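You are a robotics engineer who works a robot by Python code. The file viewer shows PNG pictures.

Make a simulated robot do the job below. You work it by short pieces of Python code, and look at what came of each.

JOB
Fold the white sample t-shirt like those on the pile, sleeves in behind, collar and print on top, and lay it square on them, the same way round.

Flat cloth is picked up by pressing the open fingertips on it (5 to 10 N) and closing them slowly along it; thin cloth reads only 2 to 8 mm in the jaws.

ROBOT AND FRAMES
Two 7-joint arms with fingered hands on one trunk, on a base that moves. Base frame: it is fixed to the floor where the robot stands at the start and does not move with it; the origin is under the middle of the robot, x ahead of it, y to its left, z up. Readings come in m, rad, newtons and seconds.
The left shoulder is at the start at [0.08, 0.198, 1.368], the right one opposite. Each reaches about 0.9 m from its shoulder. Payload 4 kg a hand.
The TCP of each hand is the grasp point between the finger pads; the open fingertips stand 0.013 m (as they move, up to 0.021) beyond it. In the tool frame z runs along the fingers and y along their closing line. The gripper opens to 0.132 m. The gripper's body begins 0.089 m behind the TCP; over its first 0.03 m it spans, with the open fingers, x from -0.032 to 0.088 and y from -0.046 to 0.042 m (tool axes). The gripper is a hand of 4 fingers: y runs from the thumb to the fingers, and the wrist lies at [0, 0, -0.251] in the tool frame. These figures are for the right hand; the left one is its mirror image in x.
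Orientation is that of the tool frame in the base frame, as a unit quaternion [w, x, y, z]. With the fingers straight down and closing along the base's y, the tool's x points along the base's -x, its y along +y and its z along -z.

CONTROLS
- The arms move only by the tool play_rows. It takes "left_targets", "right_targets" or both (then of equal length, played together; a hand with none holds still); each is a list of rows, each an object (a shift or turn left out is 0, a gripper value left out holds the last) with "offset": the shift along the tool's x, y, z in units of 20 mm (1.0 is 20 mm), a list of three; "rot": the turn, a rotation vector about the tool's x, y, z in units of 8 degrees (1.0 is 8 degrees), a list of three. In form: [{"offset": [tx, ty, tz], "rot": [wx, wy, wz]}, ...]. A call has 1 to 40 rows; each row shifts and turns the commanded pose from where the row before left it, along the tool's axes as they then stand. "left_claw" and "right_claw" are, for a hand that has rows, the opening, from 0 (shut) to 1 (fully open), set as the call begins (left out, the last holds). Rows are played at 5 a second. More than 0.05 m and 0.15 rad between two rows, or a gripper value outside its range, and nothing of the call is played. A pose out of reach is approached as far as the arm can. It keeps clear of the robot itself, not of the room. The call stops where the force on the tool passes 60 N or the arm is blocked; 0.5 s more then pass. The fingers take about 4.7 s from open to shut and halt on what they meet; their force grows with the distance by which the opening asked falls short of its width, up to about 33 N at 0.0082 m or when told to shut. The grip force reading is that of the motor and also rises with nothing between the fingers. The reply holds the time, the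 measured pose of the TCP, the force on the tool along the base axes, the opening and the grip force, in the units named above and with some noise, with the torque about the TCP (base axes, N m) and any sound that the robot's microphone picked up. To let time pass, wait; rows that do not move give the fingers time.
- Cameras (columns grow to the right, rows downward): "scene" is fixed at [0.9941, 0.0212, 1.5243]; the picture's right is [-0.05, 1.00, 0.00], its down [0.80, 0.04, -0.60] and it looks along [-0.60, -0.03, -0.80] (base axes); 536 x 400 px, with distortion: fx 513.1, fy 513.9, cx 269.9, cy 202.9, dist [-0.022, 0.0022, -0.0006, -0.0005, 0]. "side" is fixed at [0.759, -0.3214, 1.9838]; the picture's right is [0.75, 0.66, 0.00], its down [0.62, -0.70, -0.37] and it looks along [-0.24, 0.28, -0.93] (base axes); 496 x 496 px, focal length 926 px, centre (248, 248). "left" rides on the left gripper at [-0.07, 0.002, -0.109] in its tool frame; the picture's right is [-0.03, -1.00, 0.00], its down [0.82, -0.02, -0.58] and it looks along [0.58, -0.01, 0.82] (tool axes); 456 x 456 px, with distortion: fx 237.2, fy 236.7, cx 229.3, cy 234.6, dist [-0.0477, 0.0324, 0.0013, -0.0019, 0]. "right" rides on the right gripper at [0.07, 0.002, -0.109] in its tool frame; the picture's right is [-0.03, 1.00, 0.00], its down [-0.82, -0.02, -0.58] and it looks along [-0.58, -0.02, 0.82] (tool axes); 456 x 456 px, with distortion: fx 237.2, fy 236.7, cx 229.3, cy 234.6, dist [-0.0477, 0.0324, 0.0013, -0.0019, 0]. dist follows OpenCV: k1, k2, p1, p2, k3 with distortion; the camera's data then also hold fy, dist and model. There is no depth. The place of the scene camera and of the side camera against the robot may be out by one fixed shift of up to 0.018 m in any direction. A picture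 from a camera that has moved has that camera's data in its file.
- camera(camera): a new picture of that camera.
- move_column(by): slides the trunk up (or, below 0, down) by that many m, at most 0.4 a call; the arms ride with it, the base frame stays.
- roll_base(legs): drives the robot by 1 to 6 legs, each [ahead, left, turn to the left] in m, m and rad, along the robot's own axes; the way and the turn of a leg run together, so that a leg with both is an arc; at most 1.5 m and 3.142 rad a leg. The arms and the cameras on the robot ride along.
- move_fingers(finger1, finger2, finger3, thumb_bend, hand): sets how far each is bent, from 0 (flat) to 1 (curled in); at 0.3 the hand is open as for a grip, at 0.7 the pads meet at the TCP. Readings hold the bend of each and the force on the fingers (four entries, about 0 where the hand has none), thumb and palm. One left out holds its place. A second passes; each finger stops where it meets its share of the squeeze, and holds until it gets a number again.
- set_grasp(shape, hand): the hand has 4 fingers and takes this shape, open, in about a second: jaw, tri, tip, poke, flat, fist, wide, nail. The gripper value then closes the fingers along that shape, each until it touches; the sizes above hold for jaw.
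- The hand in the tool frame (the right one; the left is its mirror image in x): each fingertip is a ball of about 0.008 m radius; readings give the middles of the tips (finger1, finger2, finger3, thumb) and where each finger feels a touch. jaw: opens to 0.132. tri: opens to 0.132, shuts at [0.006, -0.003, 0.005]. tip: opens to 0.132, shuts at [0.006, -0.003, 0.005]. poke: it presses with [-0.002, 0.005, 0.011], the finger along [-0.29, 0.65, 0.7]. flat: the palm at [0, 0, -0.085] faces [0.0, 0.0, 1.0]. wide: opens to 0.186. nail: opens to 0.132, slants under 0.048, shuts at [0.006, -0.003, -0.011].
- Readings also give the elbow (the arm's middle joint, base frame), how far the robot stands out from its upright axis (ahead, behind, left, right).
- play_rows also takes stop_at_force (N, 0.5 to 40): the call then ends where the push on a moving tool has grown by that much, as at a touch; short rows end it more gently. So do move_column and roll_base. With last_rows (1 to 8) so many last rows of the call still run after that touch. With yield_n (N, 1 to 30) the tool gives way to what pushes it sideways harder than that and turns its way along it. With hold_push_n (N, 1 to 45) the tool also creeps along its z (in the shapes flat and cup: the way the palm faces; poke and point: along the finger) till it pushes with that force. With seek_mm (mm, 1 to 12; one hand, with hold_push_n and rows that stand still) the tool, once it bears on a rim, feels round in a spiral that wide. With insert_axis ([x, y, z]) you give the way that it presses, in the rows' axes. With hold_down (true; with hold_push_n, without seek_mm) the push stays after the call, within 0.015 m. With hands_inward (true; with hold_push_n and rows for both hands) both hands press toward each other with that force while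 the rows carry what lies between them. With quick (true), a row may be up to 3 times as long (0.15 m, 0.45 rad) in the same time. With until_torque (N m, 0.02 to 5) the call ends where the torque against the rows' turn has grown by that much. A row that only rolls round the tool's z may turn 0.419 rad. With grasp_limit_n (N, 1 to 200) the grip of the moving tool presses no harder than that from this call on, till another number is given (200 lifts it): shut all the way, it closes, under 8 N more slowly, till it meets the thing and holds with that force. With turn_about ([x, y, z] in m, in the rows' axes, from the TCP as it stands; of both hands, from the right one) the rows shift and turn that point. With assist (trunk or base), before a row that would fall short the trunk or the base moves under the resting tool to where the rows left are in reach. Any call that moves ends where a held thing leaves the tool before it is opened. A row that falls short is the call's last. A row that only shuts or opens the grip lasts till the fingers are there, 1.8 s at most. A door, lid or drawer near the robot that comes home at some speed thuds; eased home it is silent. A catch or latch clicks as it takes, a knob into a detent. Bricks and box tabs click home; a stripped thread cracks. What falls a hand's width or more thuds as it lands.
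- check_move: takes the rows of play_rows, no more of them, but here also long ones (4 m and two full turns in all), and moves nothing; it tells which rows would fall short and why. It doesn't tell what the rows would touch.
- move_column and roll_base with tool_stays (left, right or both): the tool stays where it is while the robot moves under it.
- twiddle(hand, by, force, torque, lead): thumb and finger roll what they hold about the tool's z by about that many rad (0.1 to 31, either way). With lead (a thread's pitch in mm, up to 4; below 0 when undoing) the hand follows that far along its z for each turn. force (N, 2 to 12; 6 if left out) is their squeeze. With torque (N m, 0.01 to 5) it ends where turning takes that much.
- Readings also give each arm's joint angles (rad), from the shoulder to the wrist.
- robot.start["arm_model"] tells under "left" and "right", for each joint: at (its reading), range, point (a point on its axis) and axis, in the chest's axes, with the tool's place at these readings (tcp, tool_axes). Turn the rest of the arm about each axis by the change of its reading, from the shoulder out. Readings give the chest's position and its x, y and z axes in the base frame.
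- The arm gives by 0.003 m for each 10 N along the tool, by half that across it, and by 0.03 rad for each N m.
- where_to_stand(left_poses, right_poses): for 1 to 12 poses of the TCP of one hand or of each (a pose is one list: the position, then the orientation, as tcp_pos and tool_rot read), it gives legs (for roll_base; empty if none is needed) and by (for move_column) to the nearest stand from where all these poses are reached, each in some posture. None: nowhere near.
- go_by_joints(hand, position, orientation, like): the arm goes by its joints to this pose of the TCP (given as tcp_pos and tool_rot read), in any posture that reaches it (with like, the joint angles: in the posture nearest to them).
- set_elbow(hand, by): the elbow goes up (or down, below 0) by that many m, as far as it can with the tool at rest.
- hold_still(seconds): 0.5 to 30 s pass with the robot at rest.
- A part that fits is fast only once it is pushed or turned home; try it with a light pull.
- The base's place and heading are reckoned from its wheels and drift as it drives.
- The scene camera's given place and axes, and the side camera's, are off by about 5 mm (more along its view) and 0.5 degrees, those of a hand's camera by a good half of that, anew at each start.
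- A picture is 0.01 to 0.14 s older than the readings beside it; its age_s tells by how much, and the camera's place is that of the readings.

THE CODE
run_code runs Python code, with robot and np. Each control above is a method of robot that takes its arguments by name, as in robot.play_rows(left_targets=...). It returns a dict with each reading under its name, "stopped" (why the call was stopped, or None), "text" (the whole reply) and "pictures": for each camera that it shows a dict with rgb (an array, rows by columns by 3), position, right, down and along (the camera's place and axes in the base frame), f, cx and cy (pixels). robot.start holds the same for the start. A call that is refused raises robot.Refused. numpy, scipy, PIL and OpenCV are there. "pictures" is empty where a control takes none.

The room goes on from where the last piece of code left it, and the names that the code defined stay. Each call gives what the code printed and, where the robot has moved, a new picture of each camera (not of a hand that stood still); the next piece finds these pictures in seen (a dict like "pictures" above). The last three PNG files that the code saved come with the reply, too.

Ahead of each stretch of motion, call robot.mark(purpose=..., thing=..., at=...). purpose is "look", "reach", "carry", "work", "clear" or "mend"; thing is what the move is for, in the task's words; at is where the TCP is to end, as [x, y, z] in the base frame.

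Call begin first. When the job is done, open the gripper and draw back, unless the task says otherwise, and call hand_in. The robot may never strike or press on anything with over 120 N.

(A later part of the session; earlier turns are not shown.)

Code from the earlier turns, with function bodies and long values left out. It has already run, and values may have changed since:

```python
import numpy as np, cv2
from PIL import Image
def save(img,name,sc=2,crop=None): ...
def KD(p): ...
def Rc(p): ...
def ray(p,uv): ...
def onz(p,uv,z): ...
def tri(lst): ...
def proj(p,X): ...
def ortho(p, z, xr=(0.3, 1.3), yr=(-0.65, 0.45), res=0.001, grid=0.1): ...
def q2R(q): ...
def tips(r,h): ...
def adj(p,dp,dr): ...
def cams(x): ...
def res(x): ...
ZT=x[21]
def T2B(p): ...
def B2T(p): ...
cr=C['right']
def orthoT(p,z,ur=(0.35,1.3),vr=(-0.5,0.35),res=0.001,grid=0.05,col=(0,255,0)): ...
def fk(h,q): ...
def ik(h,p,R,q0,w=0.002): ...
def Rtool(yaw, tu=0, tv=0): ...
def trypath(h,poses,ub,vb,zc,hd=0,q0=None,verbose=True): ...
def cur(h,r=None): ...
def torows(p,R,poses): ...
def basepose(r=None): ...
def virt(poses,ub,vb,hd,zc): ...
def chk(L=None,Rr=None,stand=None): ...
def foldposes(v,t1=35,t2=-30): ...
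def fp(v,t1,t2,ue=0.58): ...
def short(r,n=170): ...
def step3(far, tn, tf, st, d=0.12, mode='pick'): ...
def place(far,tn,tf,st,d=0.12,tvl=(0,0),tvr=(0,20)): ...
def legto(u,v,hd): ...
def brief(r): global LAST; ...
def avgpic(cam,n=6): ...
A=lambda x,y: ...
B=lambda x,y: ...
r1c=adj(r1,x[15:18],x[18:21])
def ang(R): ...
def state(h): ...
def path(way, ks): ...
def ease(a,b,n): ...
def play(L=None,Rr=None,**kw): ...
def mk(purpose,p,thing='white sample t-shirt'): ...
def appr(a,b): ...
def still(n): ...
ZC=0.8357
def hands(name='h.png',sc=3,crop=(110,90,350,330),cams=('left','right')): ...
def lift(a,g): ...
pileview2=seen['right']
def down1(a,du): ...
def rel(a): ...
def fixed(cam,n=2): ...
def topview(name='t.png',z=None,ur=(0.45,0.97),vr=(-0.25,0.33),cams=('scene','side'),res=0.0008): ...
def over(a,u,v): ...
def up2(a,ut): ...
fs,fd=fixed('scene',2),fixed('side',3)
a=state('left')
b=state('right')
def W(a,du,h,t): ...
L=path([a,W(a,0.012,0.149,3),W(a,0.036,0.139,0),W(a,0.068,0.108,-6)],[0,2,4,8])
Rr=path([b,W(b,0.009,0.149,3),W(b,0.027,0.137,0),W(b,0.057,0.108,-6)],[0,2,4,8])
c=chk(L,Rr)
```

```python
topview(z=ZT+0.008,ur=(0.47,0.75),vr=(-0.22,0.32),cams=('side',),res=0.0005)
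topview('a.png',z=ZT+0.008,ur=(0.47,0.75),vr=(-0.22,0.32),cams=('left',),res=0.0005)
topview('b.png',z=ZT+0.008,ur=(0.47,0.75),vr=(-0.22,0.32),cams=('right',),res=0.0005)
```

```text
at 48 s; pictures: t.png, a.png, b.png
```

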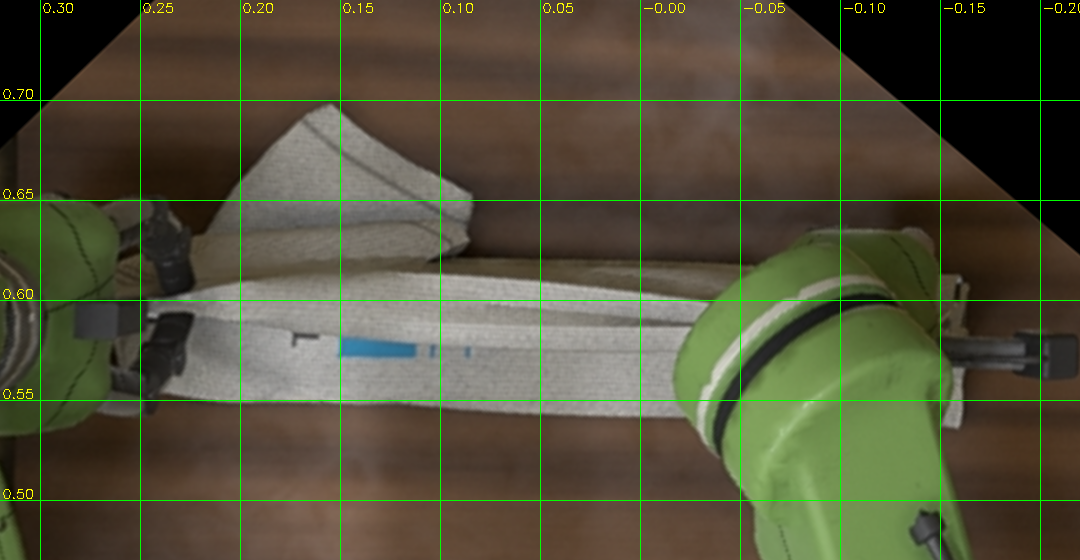

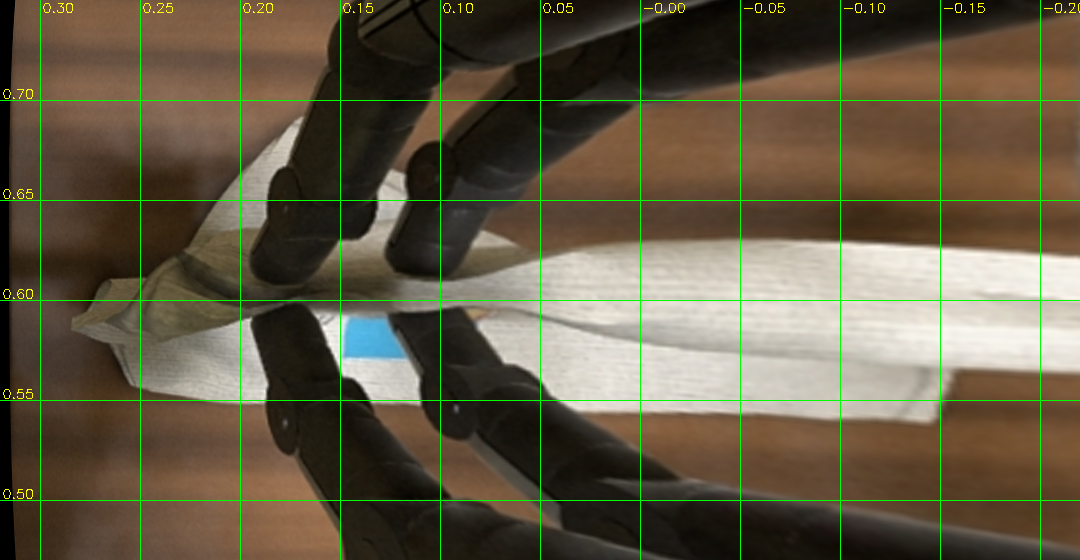

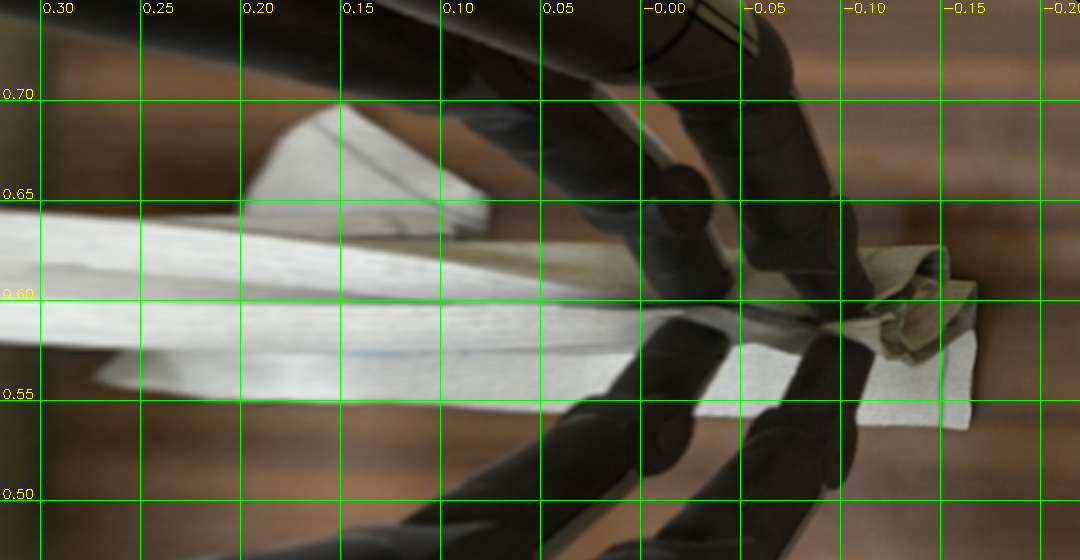

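```python
a=state('left');b=state('right')
def Wa(a,u,h,t): return [u,a[1],ZC+h,90,t,0]
L=path([a,Wa(a,0.645,0.080,-11),Wa(a,0.670,0.050,-16),Wa(a,0.697,0.024,-20),Wa(a,0.711,0.013,-22)],[0,4,8,12,15])
Rr=path([b,Wa(b,0.632,0.078,-11),Wa(b,0.655,0.048,-16),Wa(b,0.685,0.022,-20),Wa(b,0.700,0.011,-22)],[0,4,8,12,15])
c=chk(L,Rr);print(short(c))
if 'every row' in c['text']:
    mk('work',L[-1][0])
    r=play(L,Rr);hands(crop=(60,60,400,400),sc=2);topview(z=ZT+0.008,ur=(0.47,0.82))
```

```text
every row is in reach
t 52.0 stopped None base [ 0.2013 -0.0205  0.0067  1.3718]
left [0.7103 0.2071 0.8481] z-axis [-0.374 -0.007 -0.927] x-axis [ 0.004 -1.     0.005] F [0.1, -0.8, 1.4] w 0.0 grip 32.6 [0.0, 0.0, 0.0, 0.0, 0.0, 0.1]
right [ 0.6992 -0.1289  0.8464] z-axis [-0.371  0.001 -0.929] x-axis [ 0.    -1.    -0.001] F [-1.5, -0.9, 0.9] w 0.0 grip 33.3 [0.0, 0.0, 0.1, 0.0, 0.0, 0.0]
at 52 s; pictures: scene, right, left, side, h.png, t.png
```

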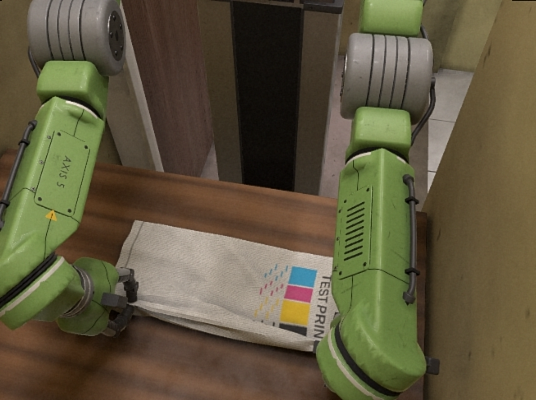

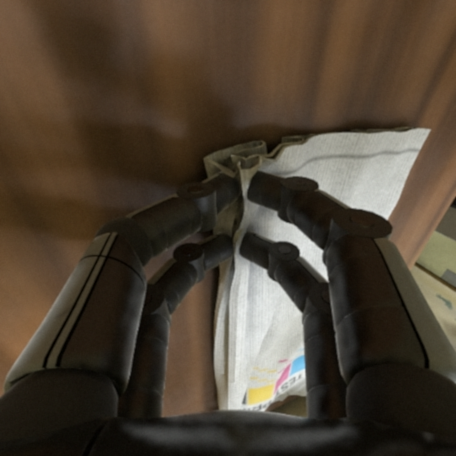

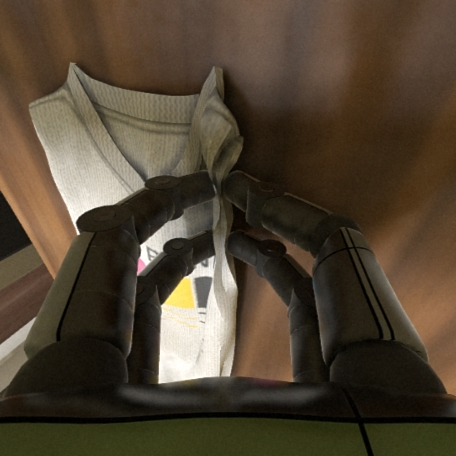

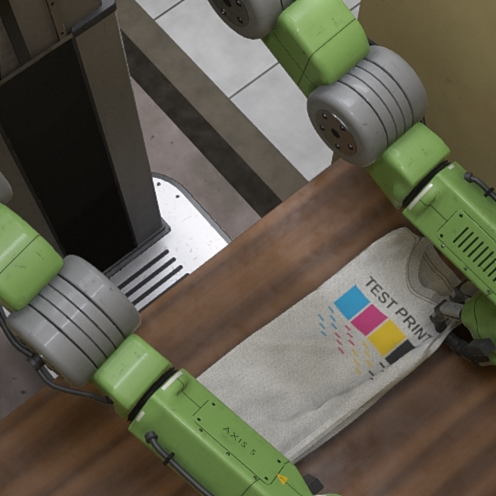

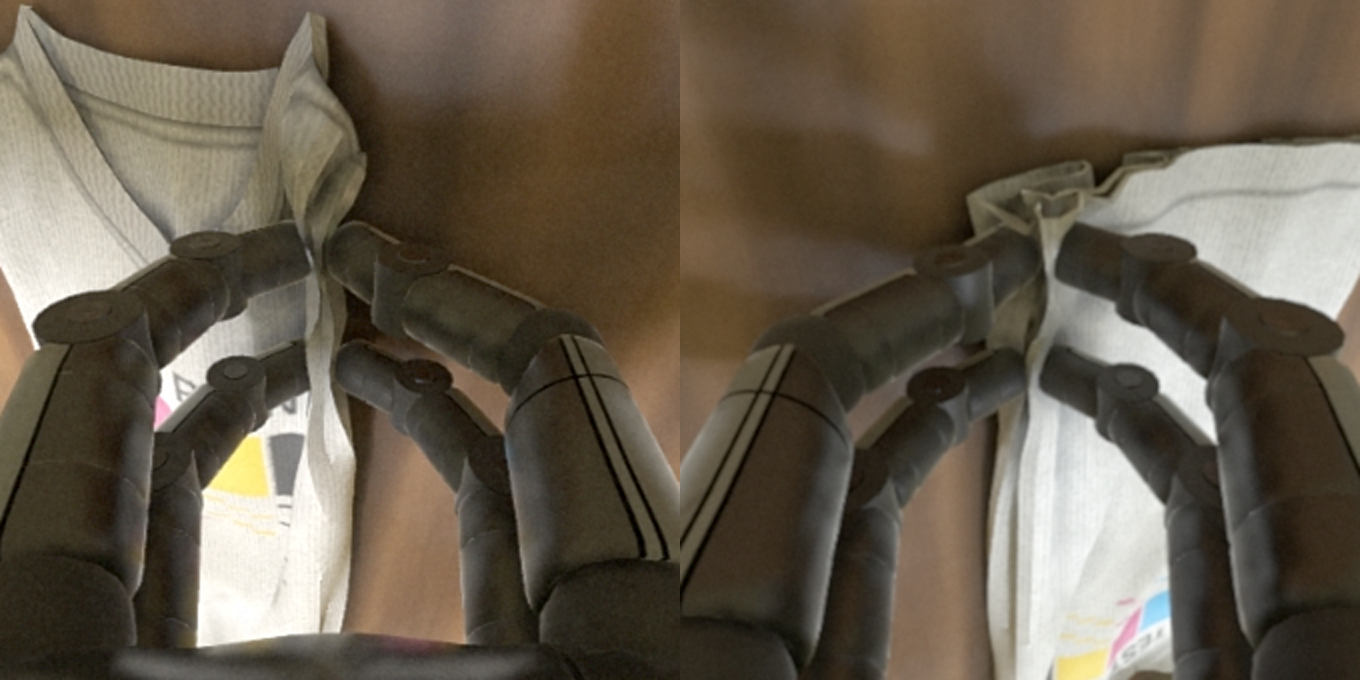

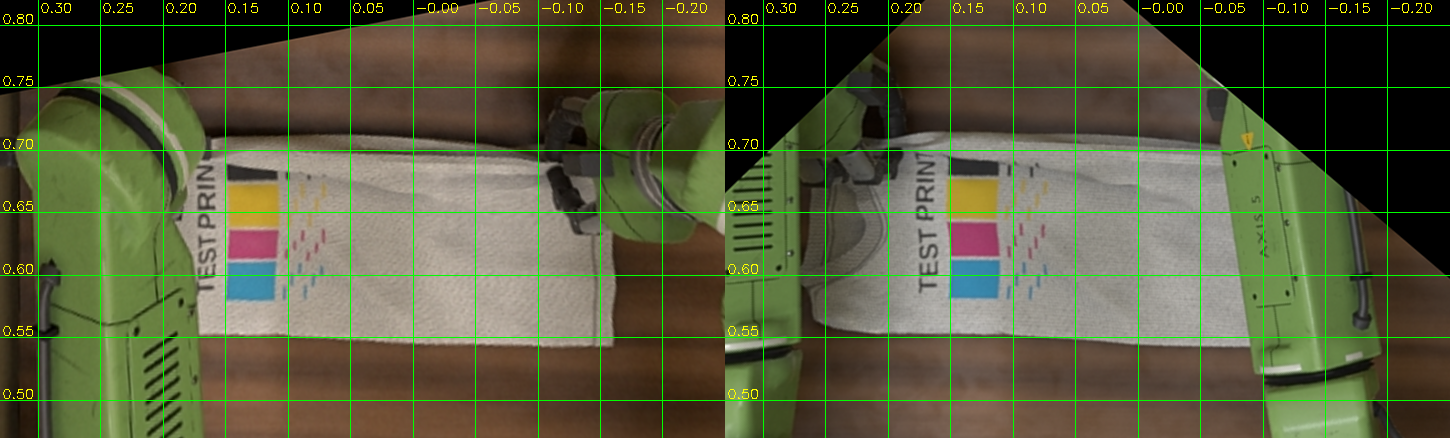

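```python
def rel2(a):
    d=lambda du,dz,t:np.r_[a[0]+du,a[1],a[2]+dz,90,t,0]
    return path([a,d(0.002,0.001,-22),d(0.008,0.008,-21),d(0.014,0.030,-16),d(0.005,0.06,-8)],[0,4,7,10,13])
a=state('left');b=state('right')
L=rel2(a);Rr=rel2(b)
c=chk(L,Rr);print(short(c))
if 'every row' in c['text']:
    mk('clear',L[-1][0])
    r=play(L,Rr,left_claw=0.40,right_claw=0.40)
    hands(crop=(0,0,456,400),sc=1.6);topview(z=ZT+0.008,ur=(0.47,0.82))
```

```text
every row is in reach
t 55.6 stopped None base [ 0.2014 -0.0205  0.0067  1.3717]
left [0.7153 0.2072 0.9078] z-axis [-0.14 -0.   -0.99] x-axis [-0. -1.  0.] F [0.0, 0.4, 1.5] w 0.0537 grip 0.2 [0.1, 0.0, 0.0, 0.0, 0.0, 0.0]
right [ 0.7041 -0.1292  0.9063] z-axis [-0.15  -0.    -0.989] x-axis [ 0.008 -1.    -0.001] F [-0.5, -1.0, -0.4] w 0.0532 grip 0.1 [0.1, 0.0, 0.0, 0.0, 0.0, 0.0]
at 56 s; pictures: scene, right, left, side, h.png, t.png
```

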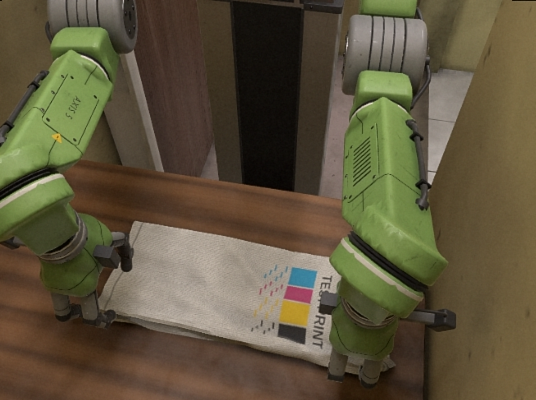

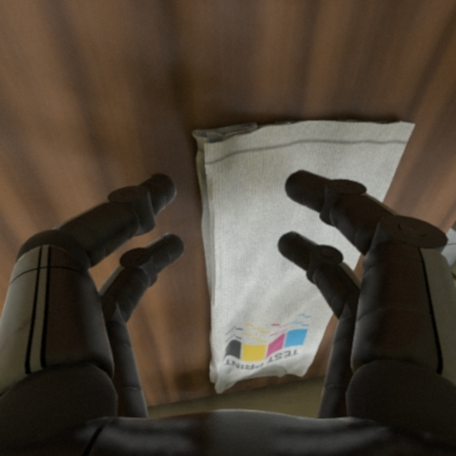

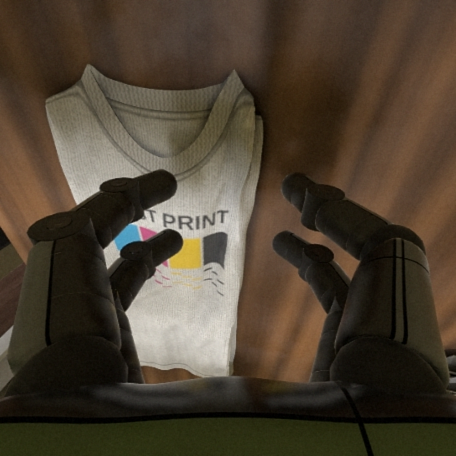

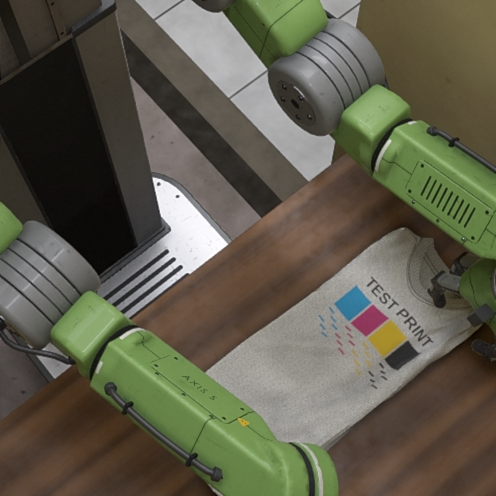

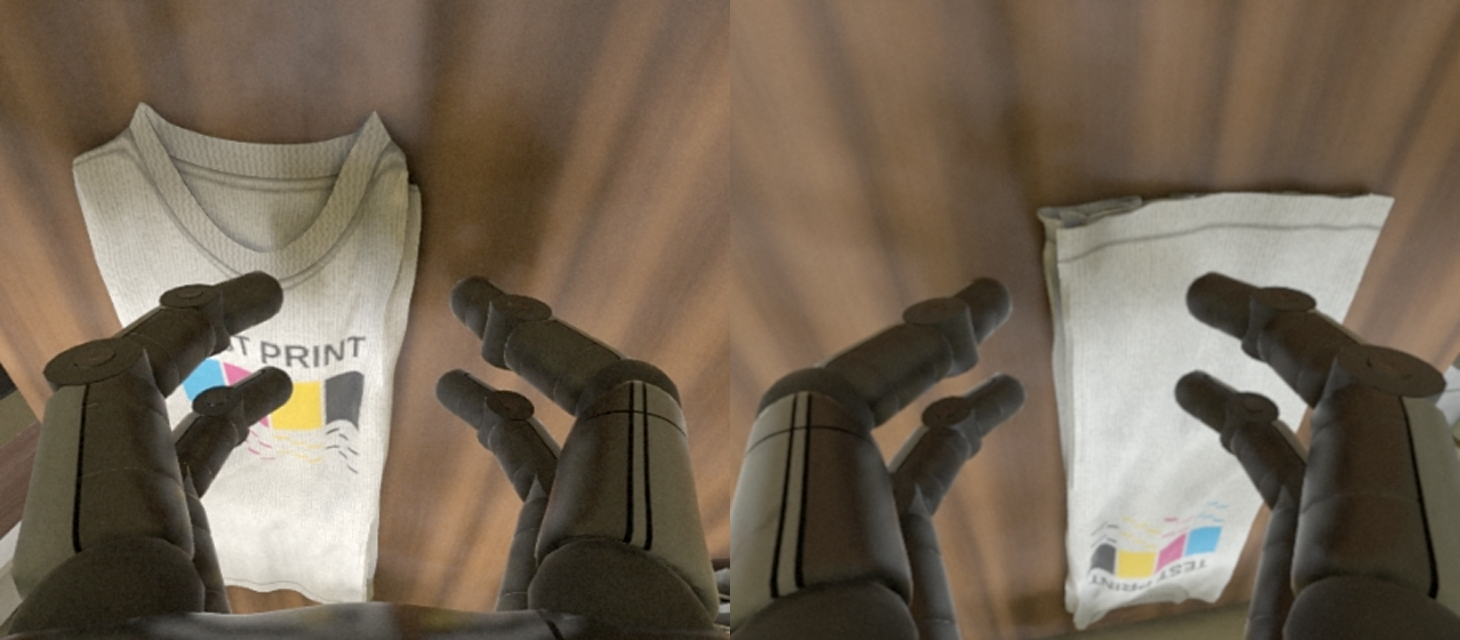

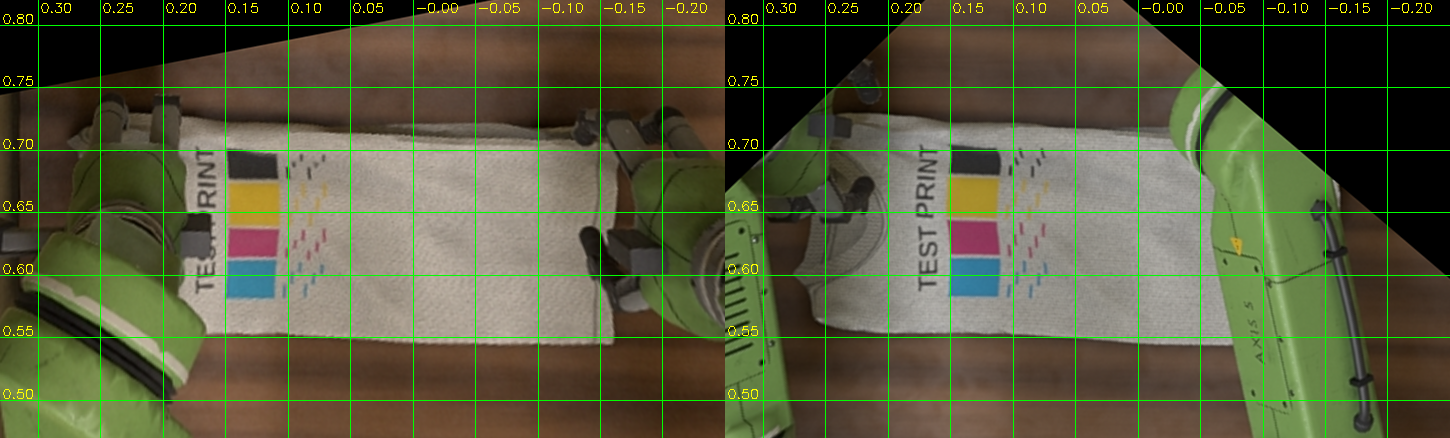

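```python
fs,fd,fl,fr=fixed('scene',4),fixed('side',4),avgpic('left',4),avgpic('right',4)
def enh(im):
    g=im.astype(float);lo,hi=np.percentile(g,5),np.percentile(g,99.5);return np.clip((g-lo)/(hi-lo)*255,0,255).astype(np.uint8)
save(enh(fs['rgb'][200:390,70:410]),'a.png',4)
save(enh(fr['rgb'][100:410,170:430]),'b.png',4)
save(enh(fl['rgb'][50:390,30:290]),'c.png',4)
def blobs(p,mask=None):
    im=p['rgb'].astype(float);hsv=cv2.cvtColor(p['rgb'],cv2.COLOR_RGB2HSV).astype(float);out={}
    for n,(h0,h1,s0) in{'cyan':(90,110,70),'mag':(155,176,70),'yel':(20,30,110)}.items():
        m=((hsv[...,0]>=h0)&(hsv[...,0]<=h1)&(hsv[...,1]>s0)&(hsv[...,2]>110)).astype(np.uint8)
        if mask is not None:m*=mask
        m=cv2.morphologyEx(m,cv2.MORPH_OPEN,np.ones((3,3),np.uint8))
        k,l,st,ce=cv2.connectedComponentsWithStats(m)
        if k>1:i=1+np.argmax(st[1:,4]);out[n]=ce[i]
    return out
def box(p,x0,y0,x1,y1):
    m=np.zeros(p['rgb'].shape[:2],np.uint8);m[y0:y1,x0:x1]=1;return m
bs,bd,br=blobs(fs,box(fs,250,250,330,360)),blobs(fd,box(fd,320,270,430,390)),blobs(fr,box(fr,215,320,320,370))
for n in bs:
    X,e=tri([(fs,bs[n]),(fd,bd[n]),(fr,br[n])]);print(n,B2T(X),np.round(e,4))
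```

```text
cyan [0.5984 0.1296 0.8344] [0.0002 0.0005 0.0006]
mag [0.6309 0.1283 0.8414] [0.0003 0.0008 0.0006]
yel [0.6648 0.1275 0.8476] [0.0001 0.0004 0.0006]
at 56 s; pictures: a.png, b.png, c.png
```

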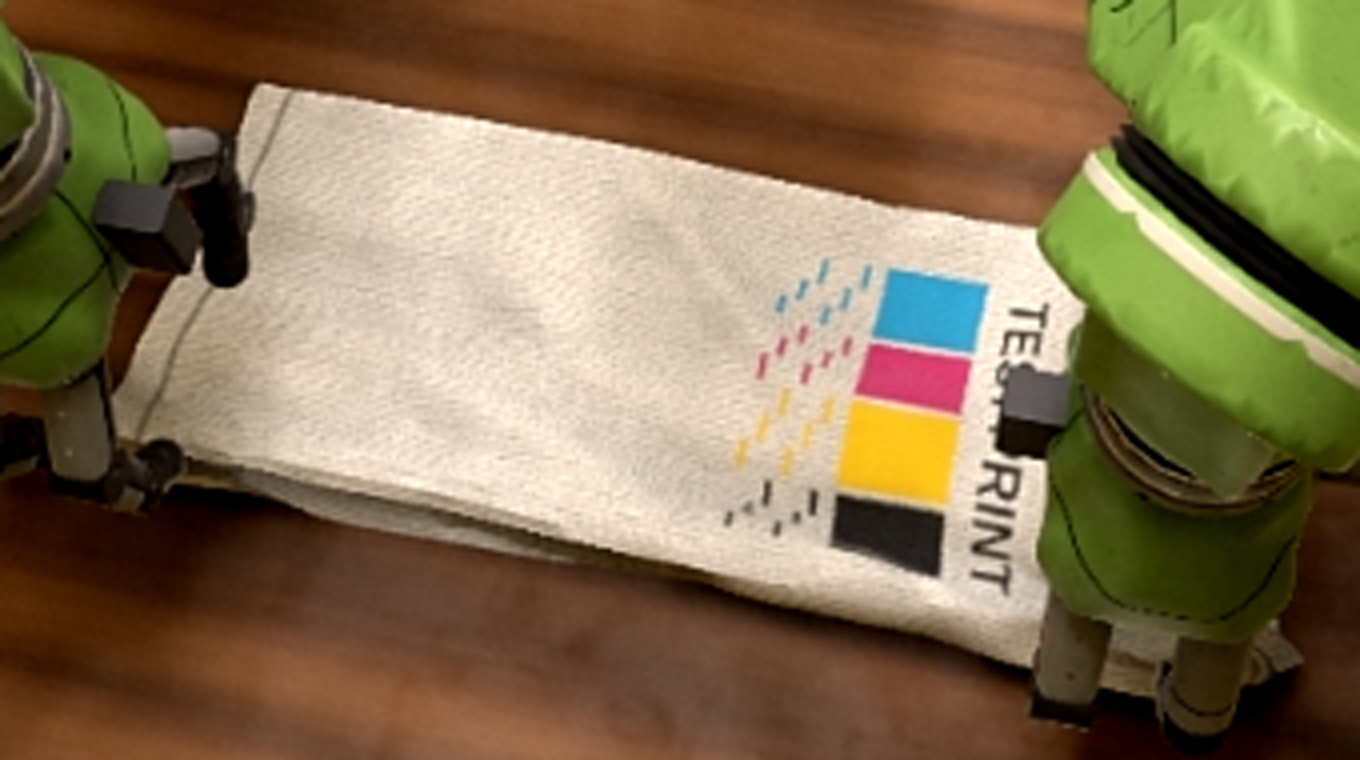

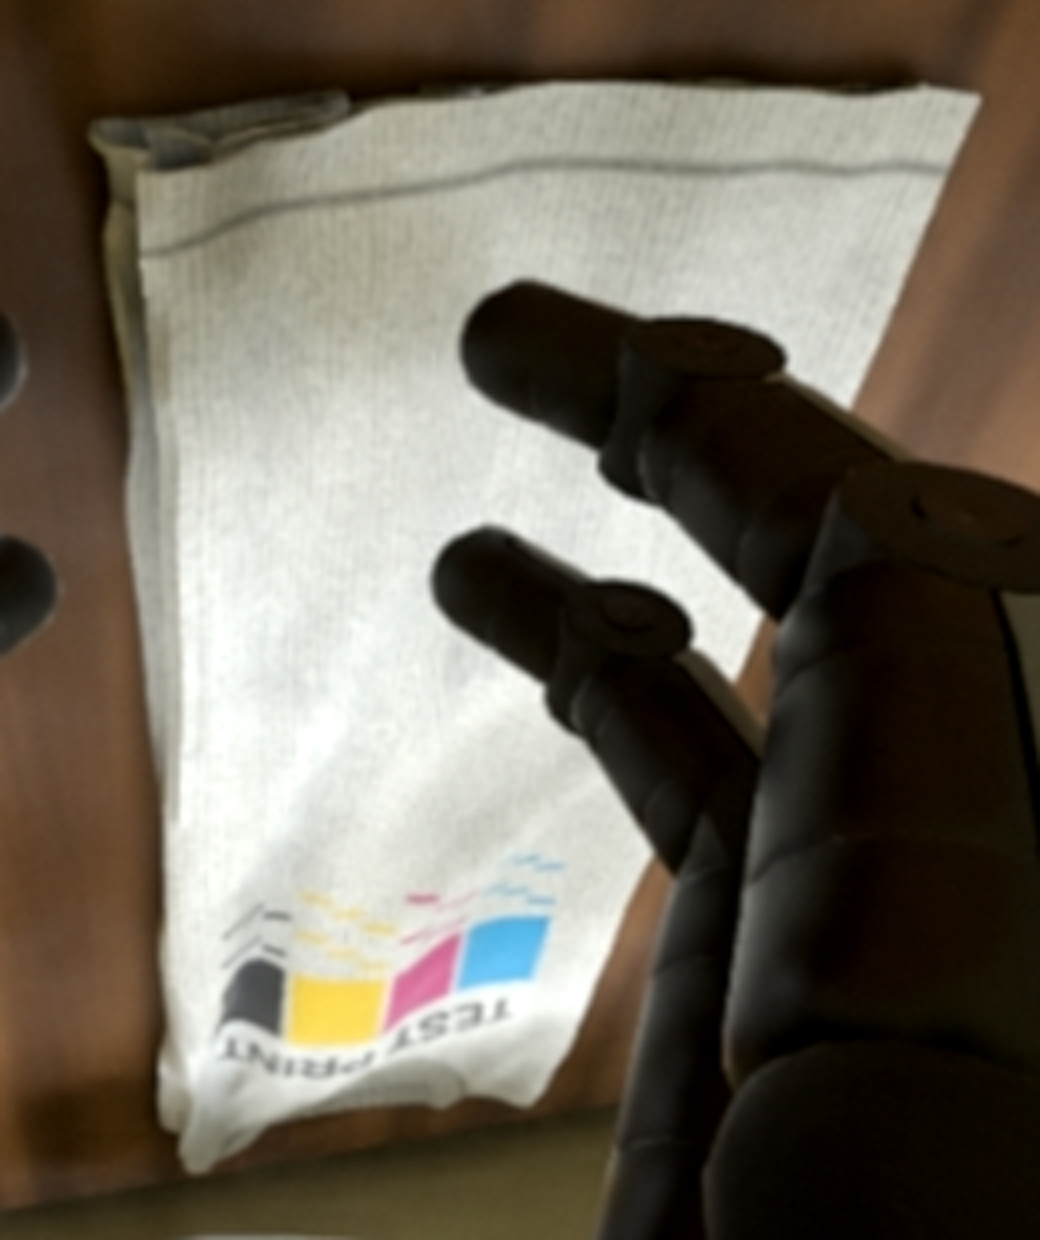

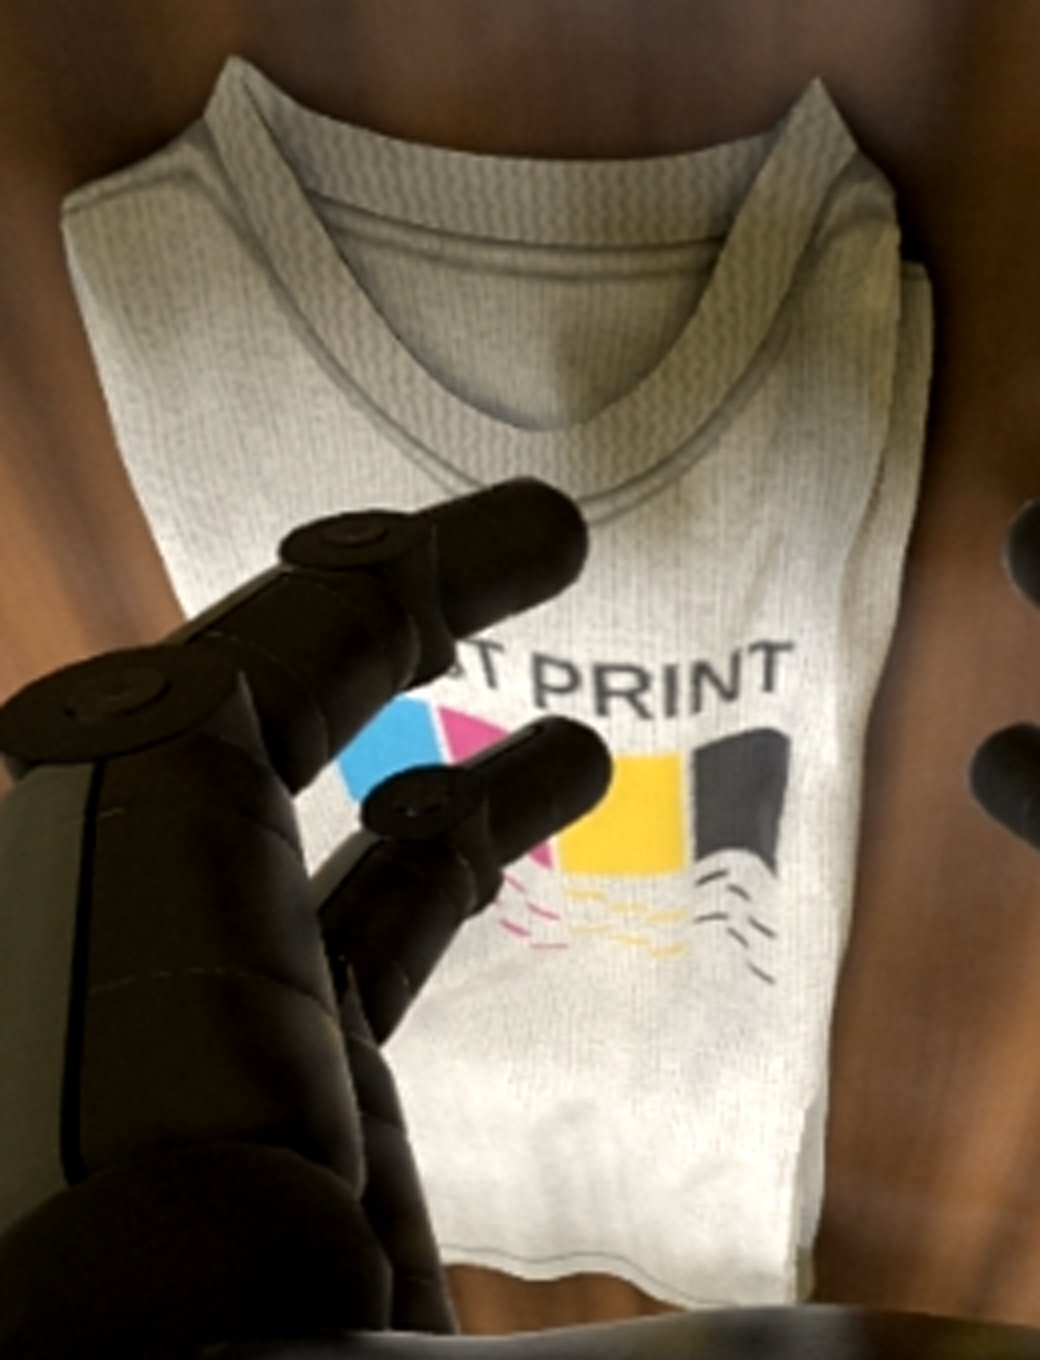

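```python
pv2=pileview2
save(enh(pv2['rgb'][20:250,0:130]),'a.png',5)
Image.fromarray(np.hstack([orthoT(p,0.877,ur=(0.88,1.17),vr=(-0.28,0.03),res=0.0006) for p in(pv2,r1c,cr)])).save('b.png')
print(B2T(pv2['position']))
```

```text
[ 0.7256 -0.2001  1.1123]
at 56 s; pictures: a.png, b.png
```

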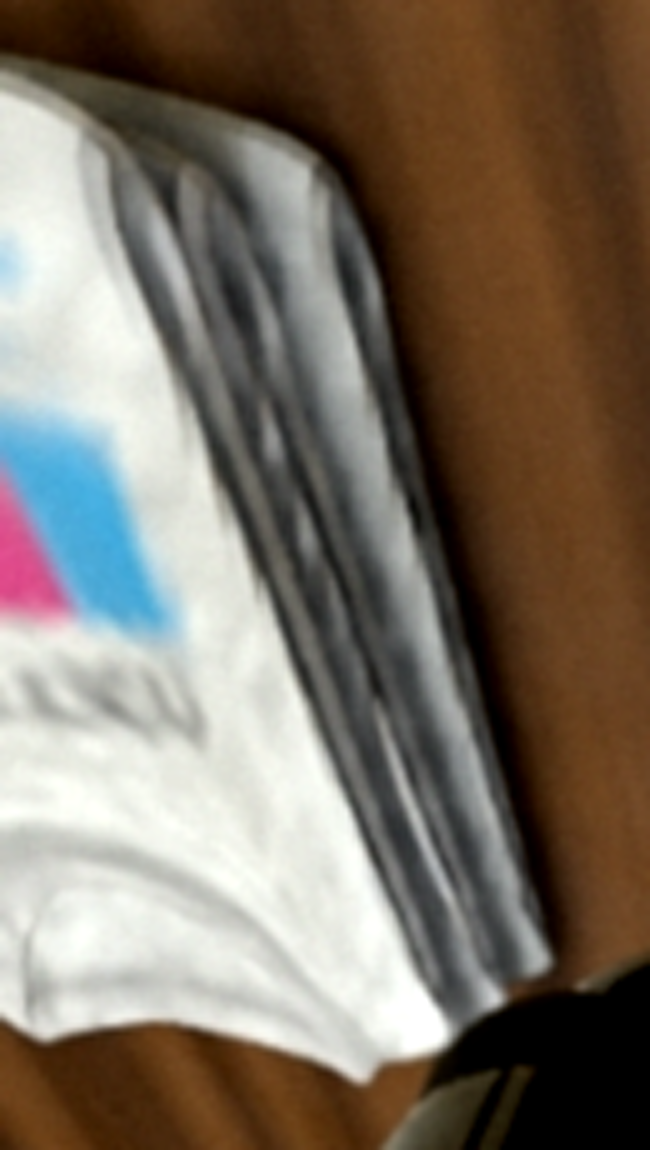

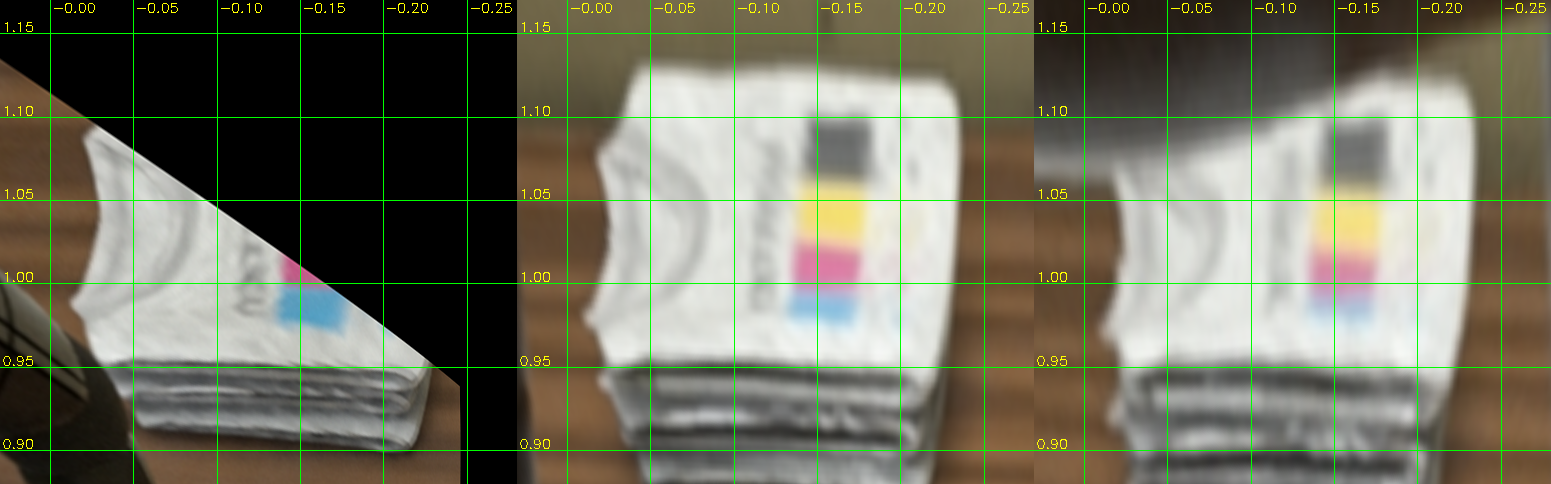

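```python
def P(s): return (np.array(s[:3],float),Rtool(*s[3:]))
NP=[0.575,0.051];FP=[0.692,0.047]
for tn,tf in((4,-4),(6,-6),(8,-4),(8,-8),(10,-6),(12,0),(12,-4)):
    L=[P([0.60,0.16,0.9,135,tn,0]),P([*NP,ZC+0.03,178,tn,0]),P([*NP,ZC,178,tn,0]),P([NP[0]+0.04,NP[1],ZC+0.12,178,tn,0]),P([NP[0]+0.1,NP[1],ZC+0.24,178,tn,0])]
    Rr=[P([0.70,-0.05,0.9,135,tf,0]),P([*FP,ZC+0.03,178,tf,0]),P([*FP,ZC,178,tf,0]),P([FP[0]+0.04,FP[1],ZC+0.12,178,tf,0]),P([FP[0]+0.1,FP[1],ZC+0.24,178,tf,0])]
    print(tn,tf,short(chk(L,Rr),140))
```

```text
4 -4 left: row 3, 5 (row 3: the arm would meet the other arm; short by 0.013 m and 0.0 rad; another posture of the arm reac | right: row 5 (row 5: the arm would meet the other arm; short by 0.057 m and 0.0 rad; another posture of the arm reache
6 -6 every row is in reach
8 -4 every row is in reach
8 -8 every row is in reach
10 -6 every row is in reach
12 0 every row is in reach
12 -4 every row is in reach
at 56 s; pictures: scene, side
```

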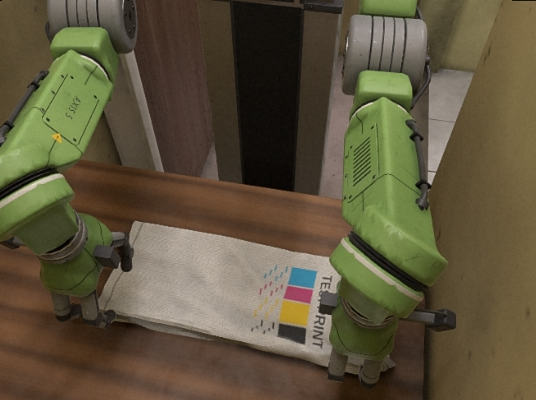

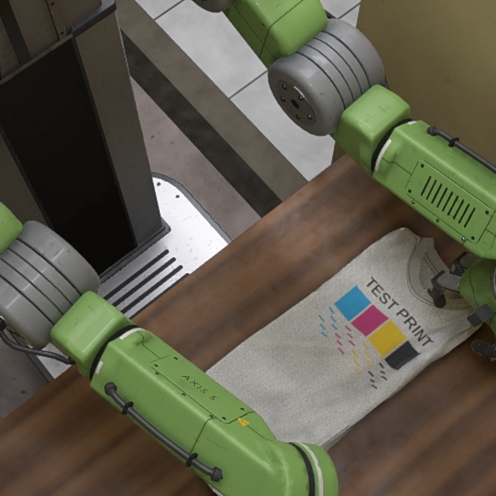

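```python
PY=np.radians(-3.3);PC=np.array([1.040,-0.125]);ZP=0.873
eL=np.array([-np.sin(PY),np.cos(PY)]);eW=np.array([np.cos(PY),np.sin(PY)])
def onpile(s,h,side,tu,tv,d=0.117):
    # s along the pile from its centre (toward the collar), h = TCP height over the pile's top
    xy=PC+eL*s+eW*side*d/2
    return [xy[0],xy[1],ZP+h,180+np.degrees(PY),tu,tv]
def drape(side,tu,tv0,tv1):
    return [onpile(s,h,side,tu,tv0+(tv1-tv0)*k) for s,h,k in((0.135,0.235,0),(0.10,0.195,0.15),(0.02,0.12,0.5),(-0.05,0.055,0.85),(-0.09,0.03,1),(-0.11,0.07,1))]
def test(st,tn,tf,tvl,tvr):
    l=drape(-1,tn,*tvl);r_=drape(1,tf,*tvr)
    u0,v0,h0,zc=basepose()
    pre=[P([0.62,0.16,0.95,135,tn,0])],[P([0.70,-0.05,0.95,135,tf,0])]
    pre[0].append(P([0.66,0.05,1.0,178,tn,0]));pre[1].append(P([0.777,0.047,1.0,178,tf,0]))
    L=pre[0]+virt([P(s) for s in l],*st);Rr=pre[1]+virt([P(s) for s in r_],*st)
    return short(chk(L,Rr),105)
for st in[(0.42,-0.08,8,1.36),(0.42,-0.08,8,1.30),(0.42,-0.12,8,1.30),(0.42,-0.12,12,1.26)]:
    for tn,tf,tvl,tvr in((12,0,(0,0),(10,28)),(15,3,(0,0),(10,25)),(15,3,(0,8),(12,35))):
        print(st,tn,tf,tvl,tvr,test(st,tn,tf,tvl,tvr))
```

```text
(0.42, -0.08, 8, 1.36) 12 0 (0, 0) (10, 28) left: row 7 (row 7: the arm would meet the other arm; short by 0.004 m and 0.0 rad; | right: row 7 (row 7: joint 5 at its end; short by 0.041 m an
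(0.42, -0.08, 8, 1.36) 15 3 (0, 0) (10, 25) right: row 7 (row 7: joint 5 at its end; short by 0.016 m an
(0.42, -0.08, 8, 1.36) 15 3 (0, 8) (12, 35) left: row 6, 7, 8 (row 6: the arm would meet the other arm; short by 0.012 m and 0. | right: row 6, 7, 8 (row 6: joint 5 at its end; short by 0.04
(0.42, -0.08, 8, 1.3) 12 0 (0, 0) (10, 28) every row is in reach
(0.42, -0.08, 8, 1.3) 15 3 (0, 0) (10, 25) every row is in reach
(0.42, -0.08, 8, 1.3) 15 3 (0, 8) (12, 35) left: row 7 (row 7: the arm would meet the other arm; short by 0.015 m and 0.0 rad; | right: row 7 (row 7: joint 5 at its end; short by 0.045 m an
(0.42, -0.12, 8, 1.3) 12 0 (0, 0) (10, 28) every row is in reach
(0.42, -0.12, 8, 1.3) 15 3 (0, 0) (10, 25) every row is in reach
(0.42, -0.12, 8, 1.3) 15 3 (0, 8) (12, 35) left: row 7 (row 7: the arm would meet the other arm; short by 0.01 m and 0.0 rad;  | right: row 6, 7, 8 (row 6: joint 5 at its end; short by 0.00
(0.42, -0.12, 12, 1.26) 12 0 (0, 0) (10, 28) every row is in reach
(0.42, -0.12, 12, 1.26) 15 3 (0, 0) (10, 25) every row is in reach
(0.42, -0.12, 12, 1.26) 15 3 (0, 8) (12, 35) every row is in reach
at 56 s; pictures: scene, side
```

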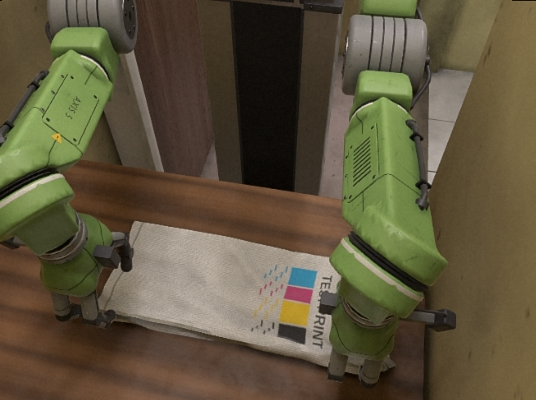

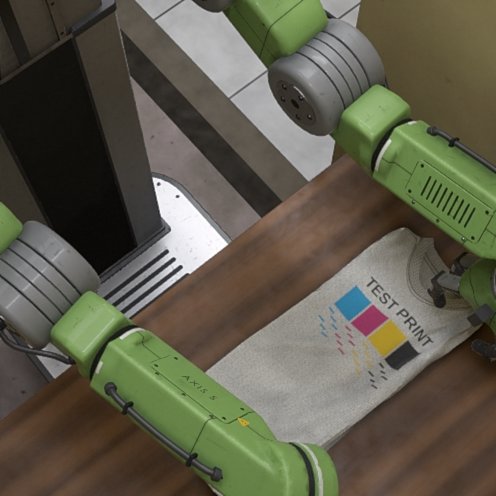

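```python
a=state('left');b=state('right')
NP=[0.576,0.051];FP=[0.693,0.047]
L=path([a,[0.695,0.200,a[2]+0.002,98,-6,0],[0.615,0.140,ZC+0.068,140,3,0],[NP[0]-0.002,NP[1]+0.008,ZC+0.042,175,6.5,0],[*NP,ZC+0.022,178,6.5,0]],[0,2,8,14,17])
Rr=path([b,[0.704,-0.118,b[2]+0.002,98,-8,0],[0.702,-0.045,ZC+0.068,140,-7,0],[FP[0]+0.002,FP[1]-0.008,ZC+0.042,175,-6,0],[*FP,ZC+0.022,178,-6,0]],[0,2,8,14,17])
c=chk(L,Rr);print(short(c))
if 'every row' in c['text']:
    mk('reach',[*NP,ZC])
    r=play(L,Rr,left_claw=0.42,right_claw=0.42)
    topview(z=ZT+0.01,ur=(0.47,0.82),vr=(-0.2,0.3),cams=('left','right'))
```

```text
every row is in reach
t 59.9 stopped None base [ 0.2013 -0.0205  0.0067  1.3717]
left [0.5762 0.051  0.8585] z-axis [ 0.11   0.002 -0.994] x-axis [ 0.993 -0.04   0.11 ] F [0.6, -0.8, 1.2] w 0.0551 grip 0.1 [0.1, 0.0, 0.0, 0.0, 0.1, 0.0]
right [0.6949 0.0474 0.8577] z-axis [-0.104  0.005 -0.995] x-axis [ 0.994 -0.041 -0.104] F [-0.5, -0.3, 1.3] w 0.0547 grip 0.1 [0.0, 0.0, 0.0, 0.1, 0.0, 0.1]
at 60 s; pictures: scene, right, left, side, t.png
```

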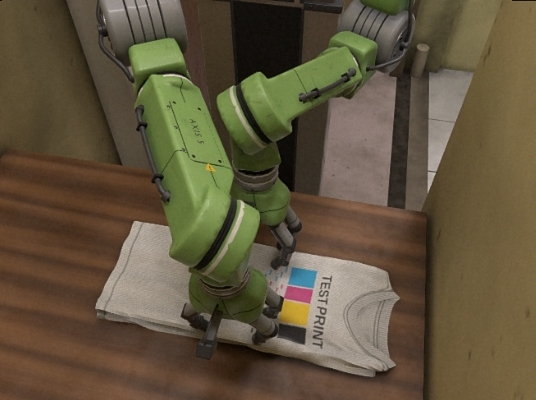

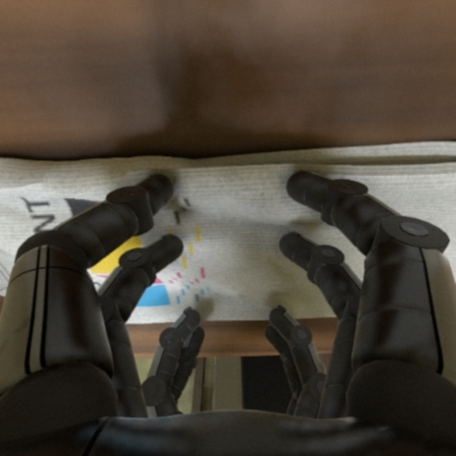

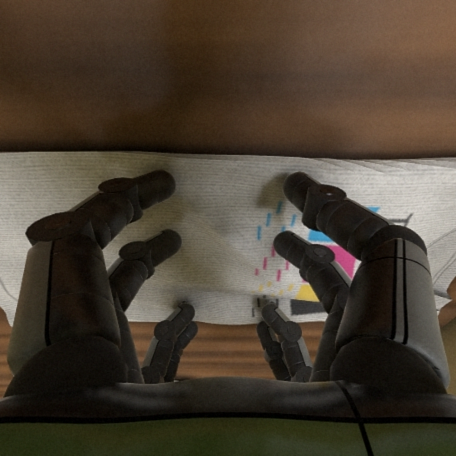

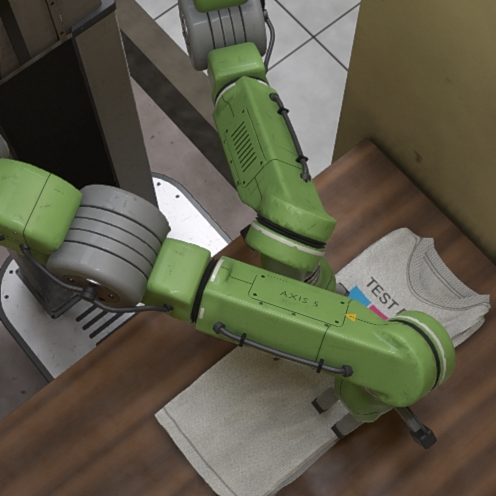

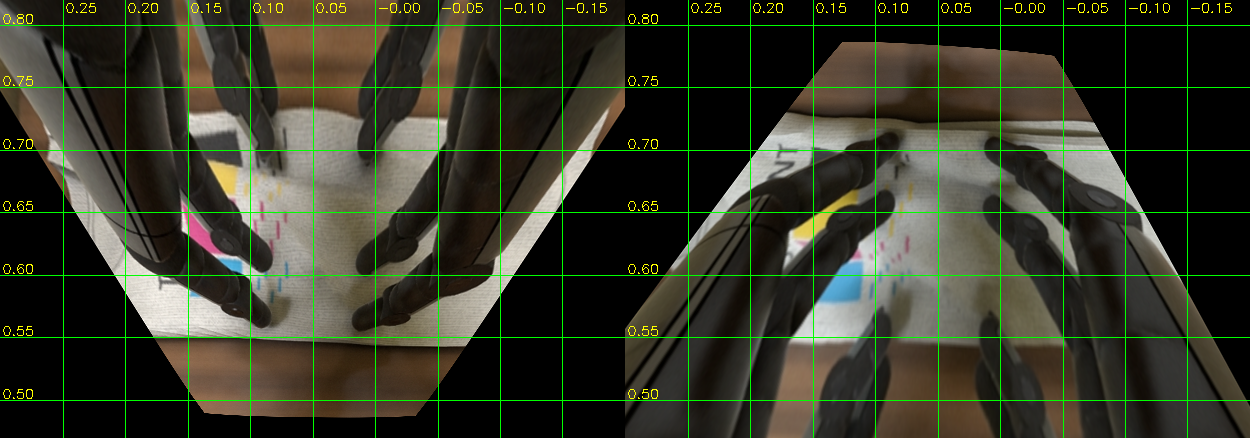

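```python
mk('reach',[*NP,ZC])
r=robot.play_rows(left_targets=still(12),right_targets=still(12),hold_push_n=9);brief(r)
ok=r['left_ft_force'][2]>5 and r['right_ft_force'][2]>5 and r['stopped'] is None
if ok:
    r=robot.play_rows(left_targets=still(12),right_targets=still(12),left_claw=0.0,right_claw=0.0,hold_push_n=9);brief(r)
    print(r['left_fingertips'],r['right_fingertips'])
hands()
```

```text
t 62.8 stopped None base [ 0.2013 -0.0205  0.0067  1.3718]
left [0.5779 0.0503 0.8392] z-axis [ 0.11   0.002 -0.994] x-axis [ 0.993 -0.04   0.11 ] F [-0.5, -1.3, 4.3] w 0.0551 grip 0.1 [0.0, 0.0, 0.1, 0.0, 0.1, 0.0]
right [0.6932 0.0477 0.8381] z-axis [-0.098  0.001 -0.995] x-axis [ 0.994 -0.041 -0.098] F [-1.0, -2.1, 7.9] w 0.0554 grip 0.1 [0.0, 0.1, 0.1, 0.0, 0.0, 0.1]
at 63 s; pictures: scene, right, left, side, h.png
```

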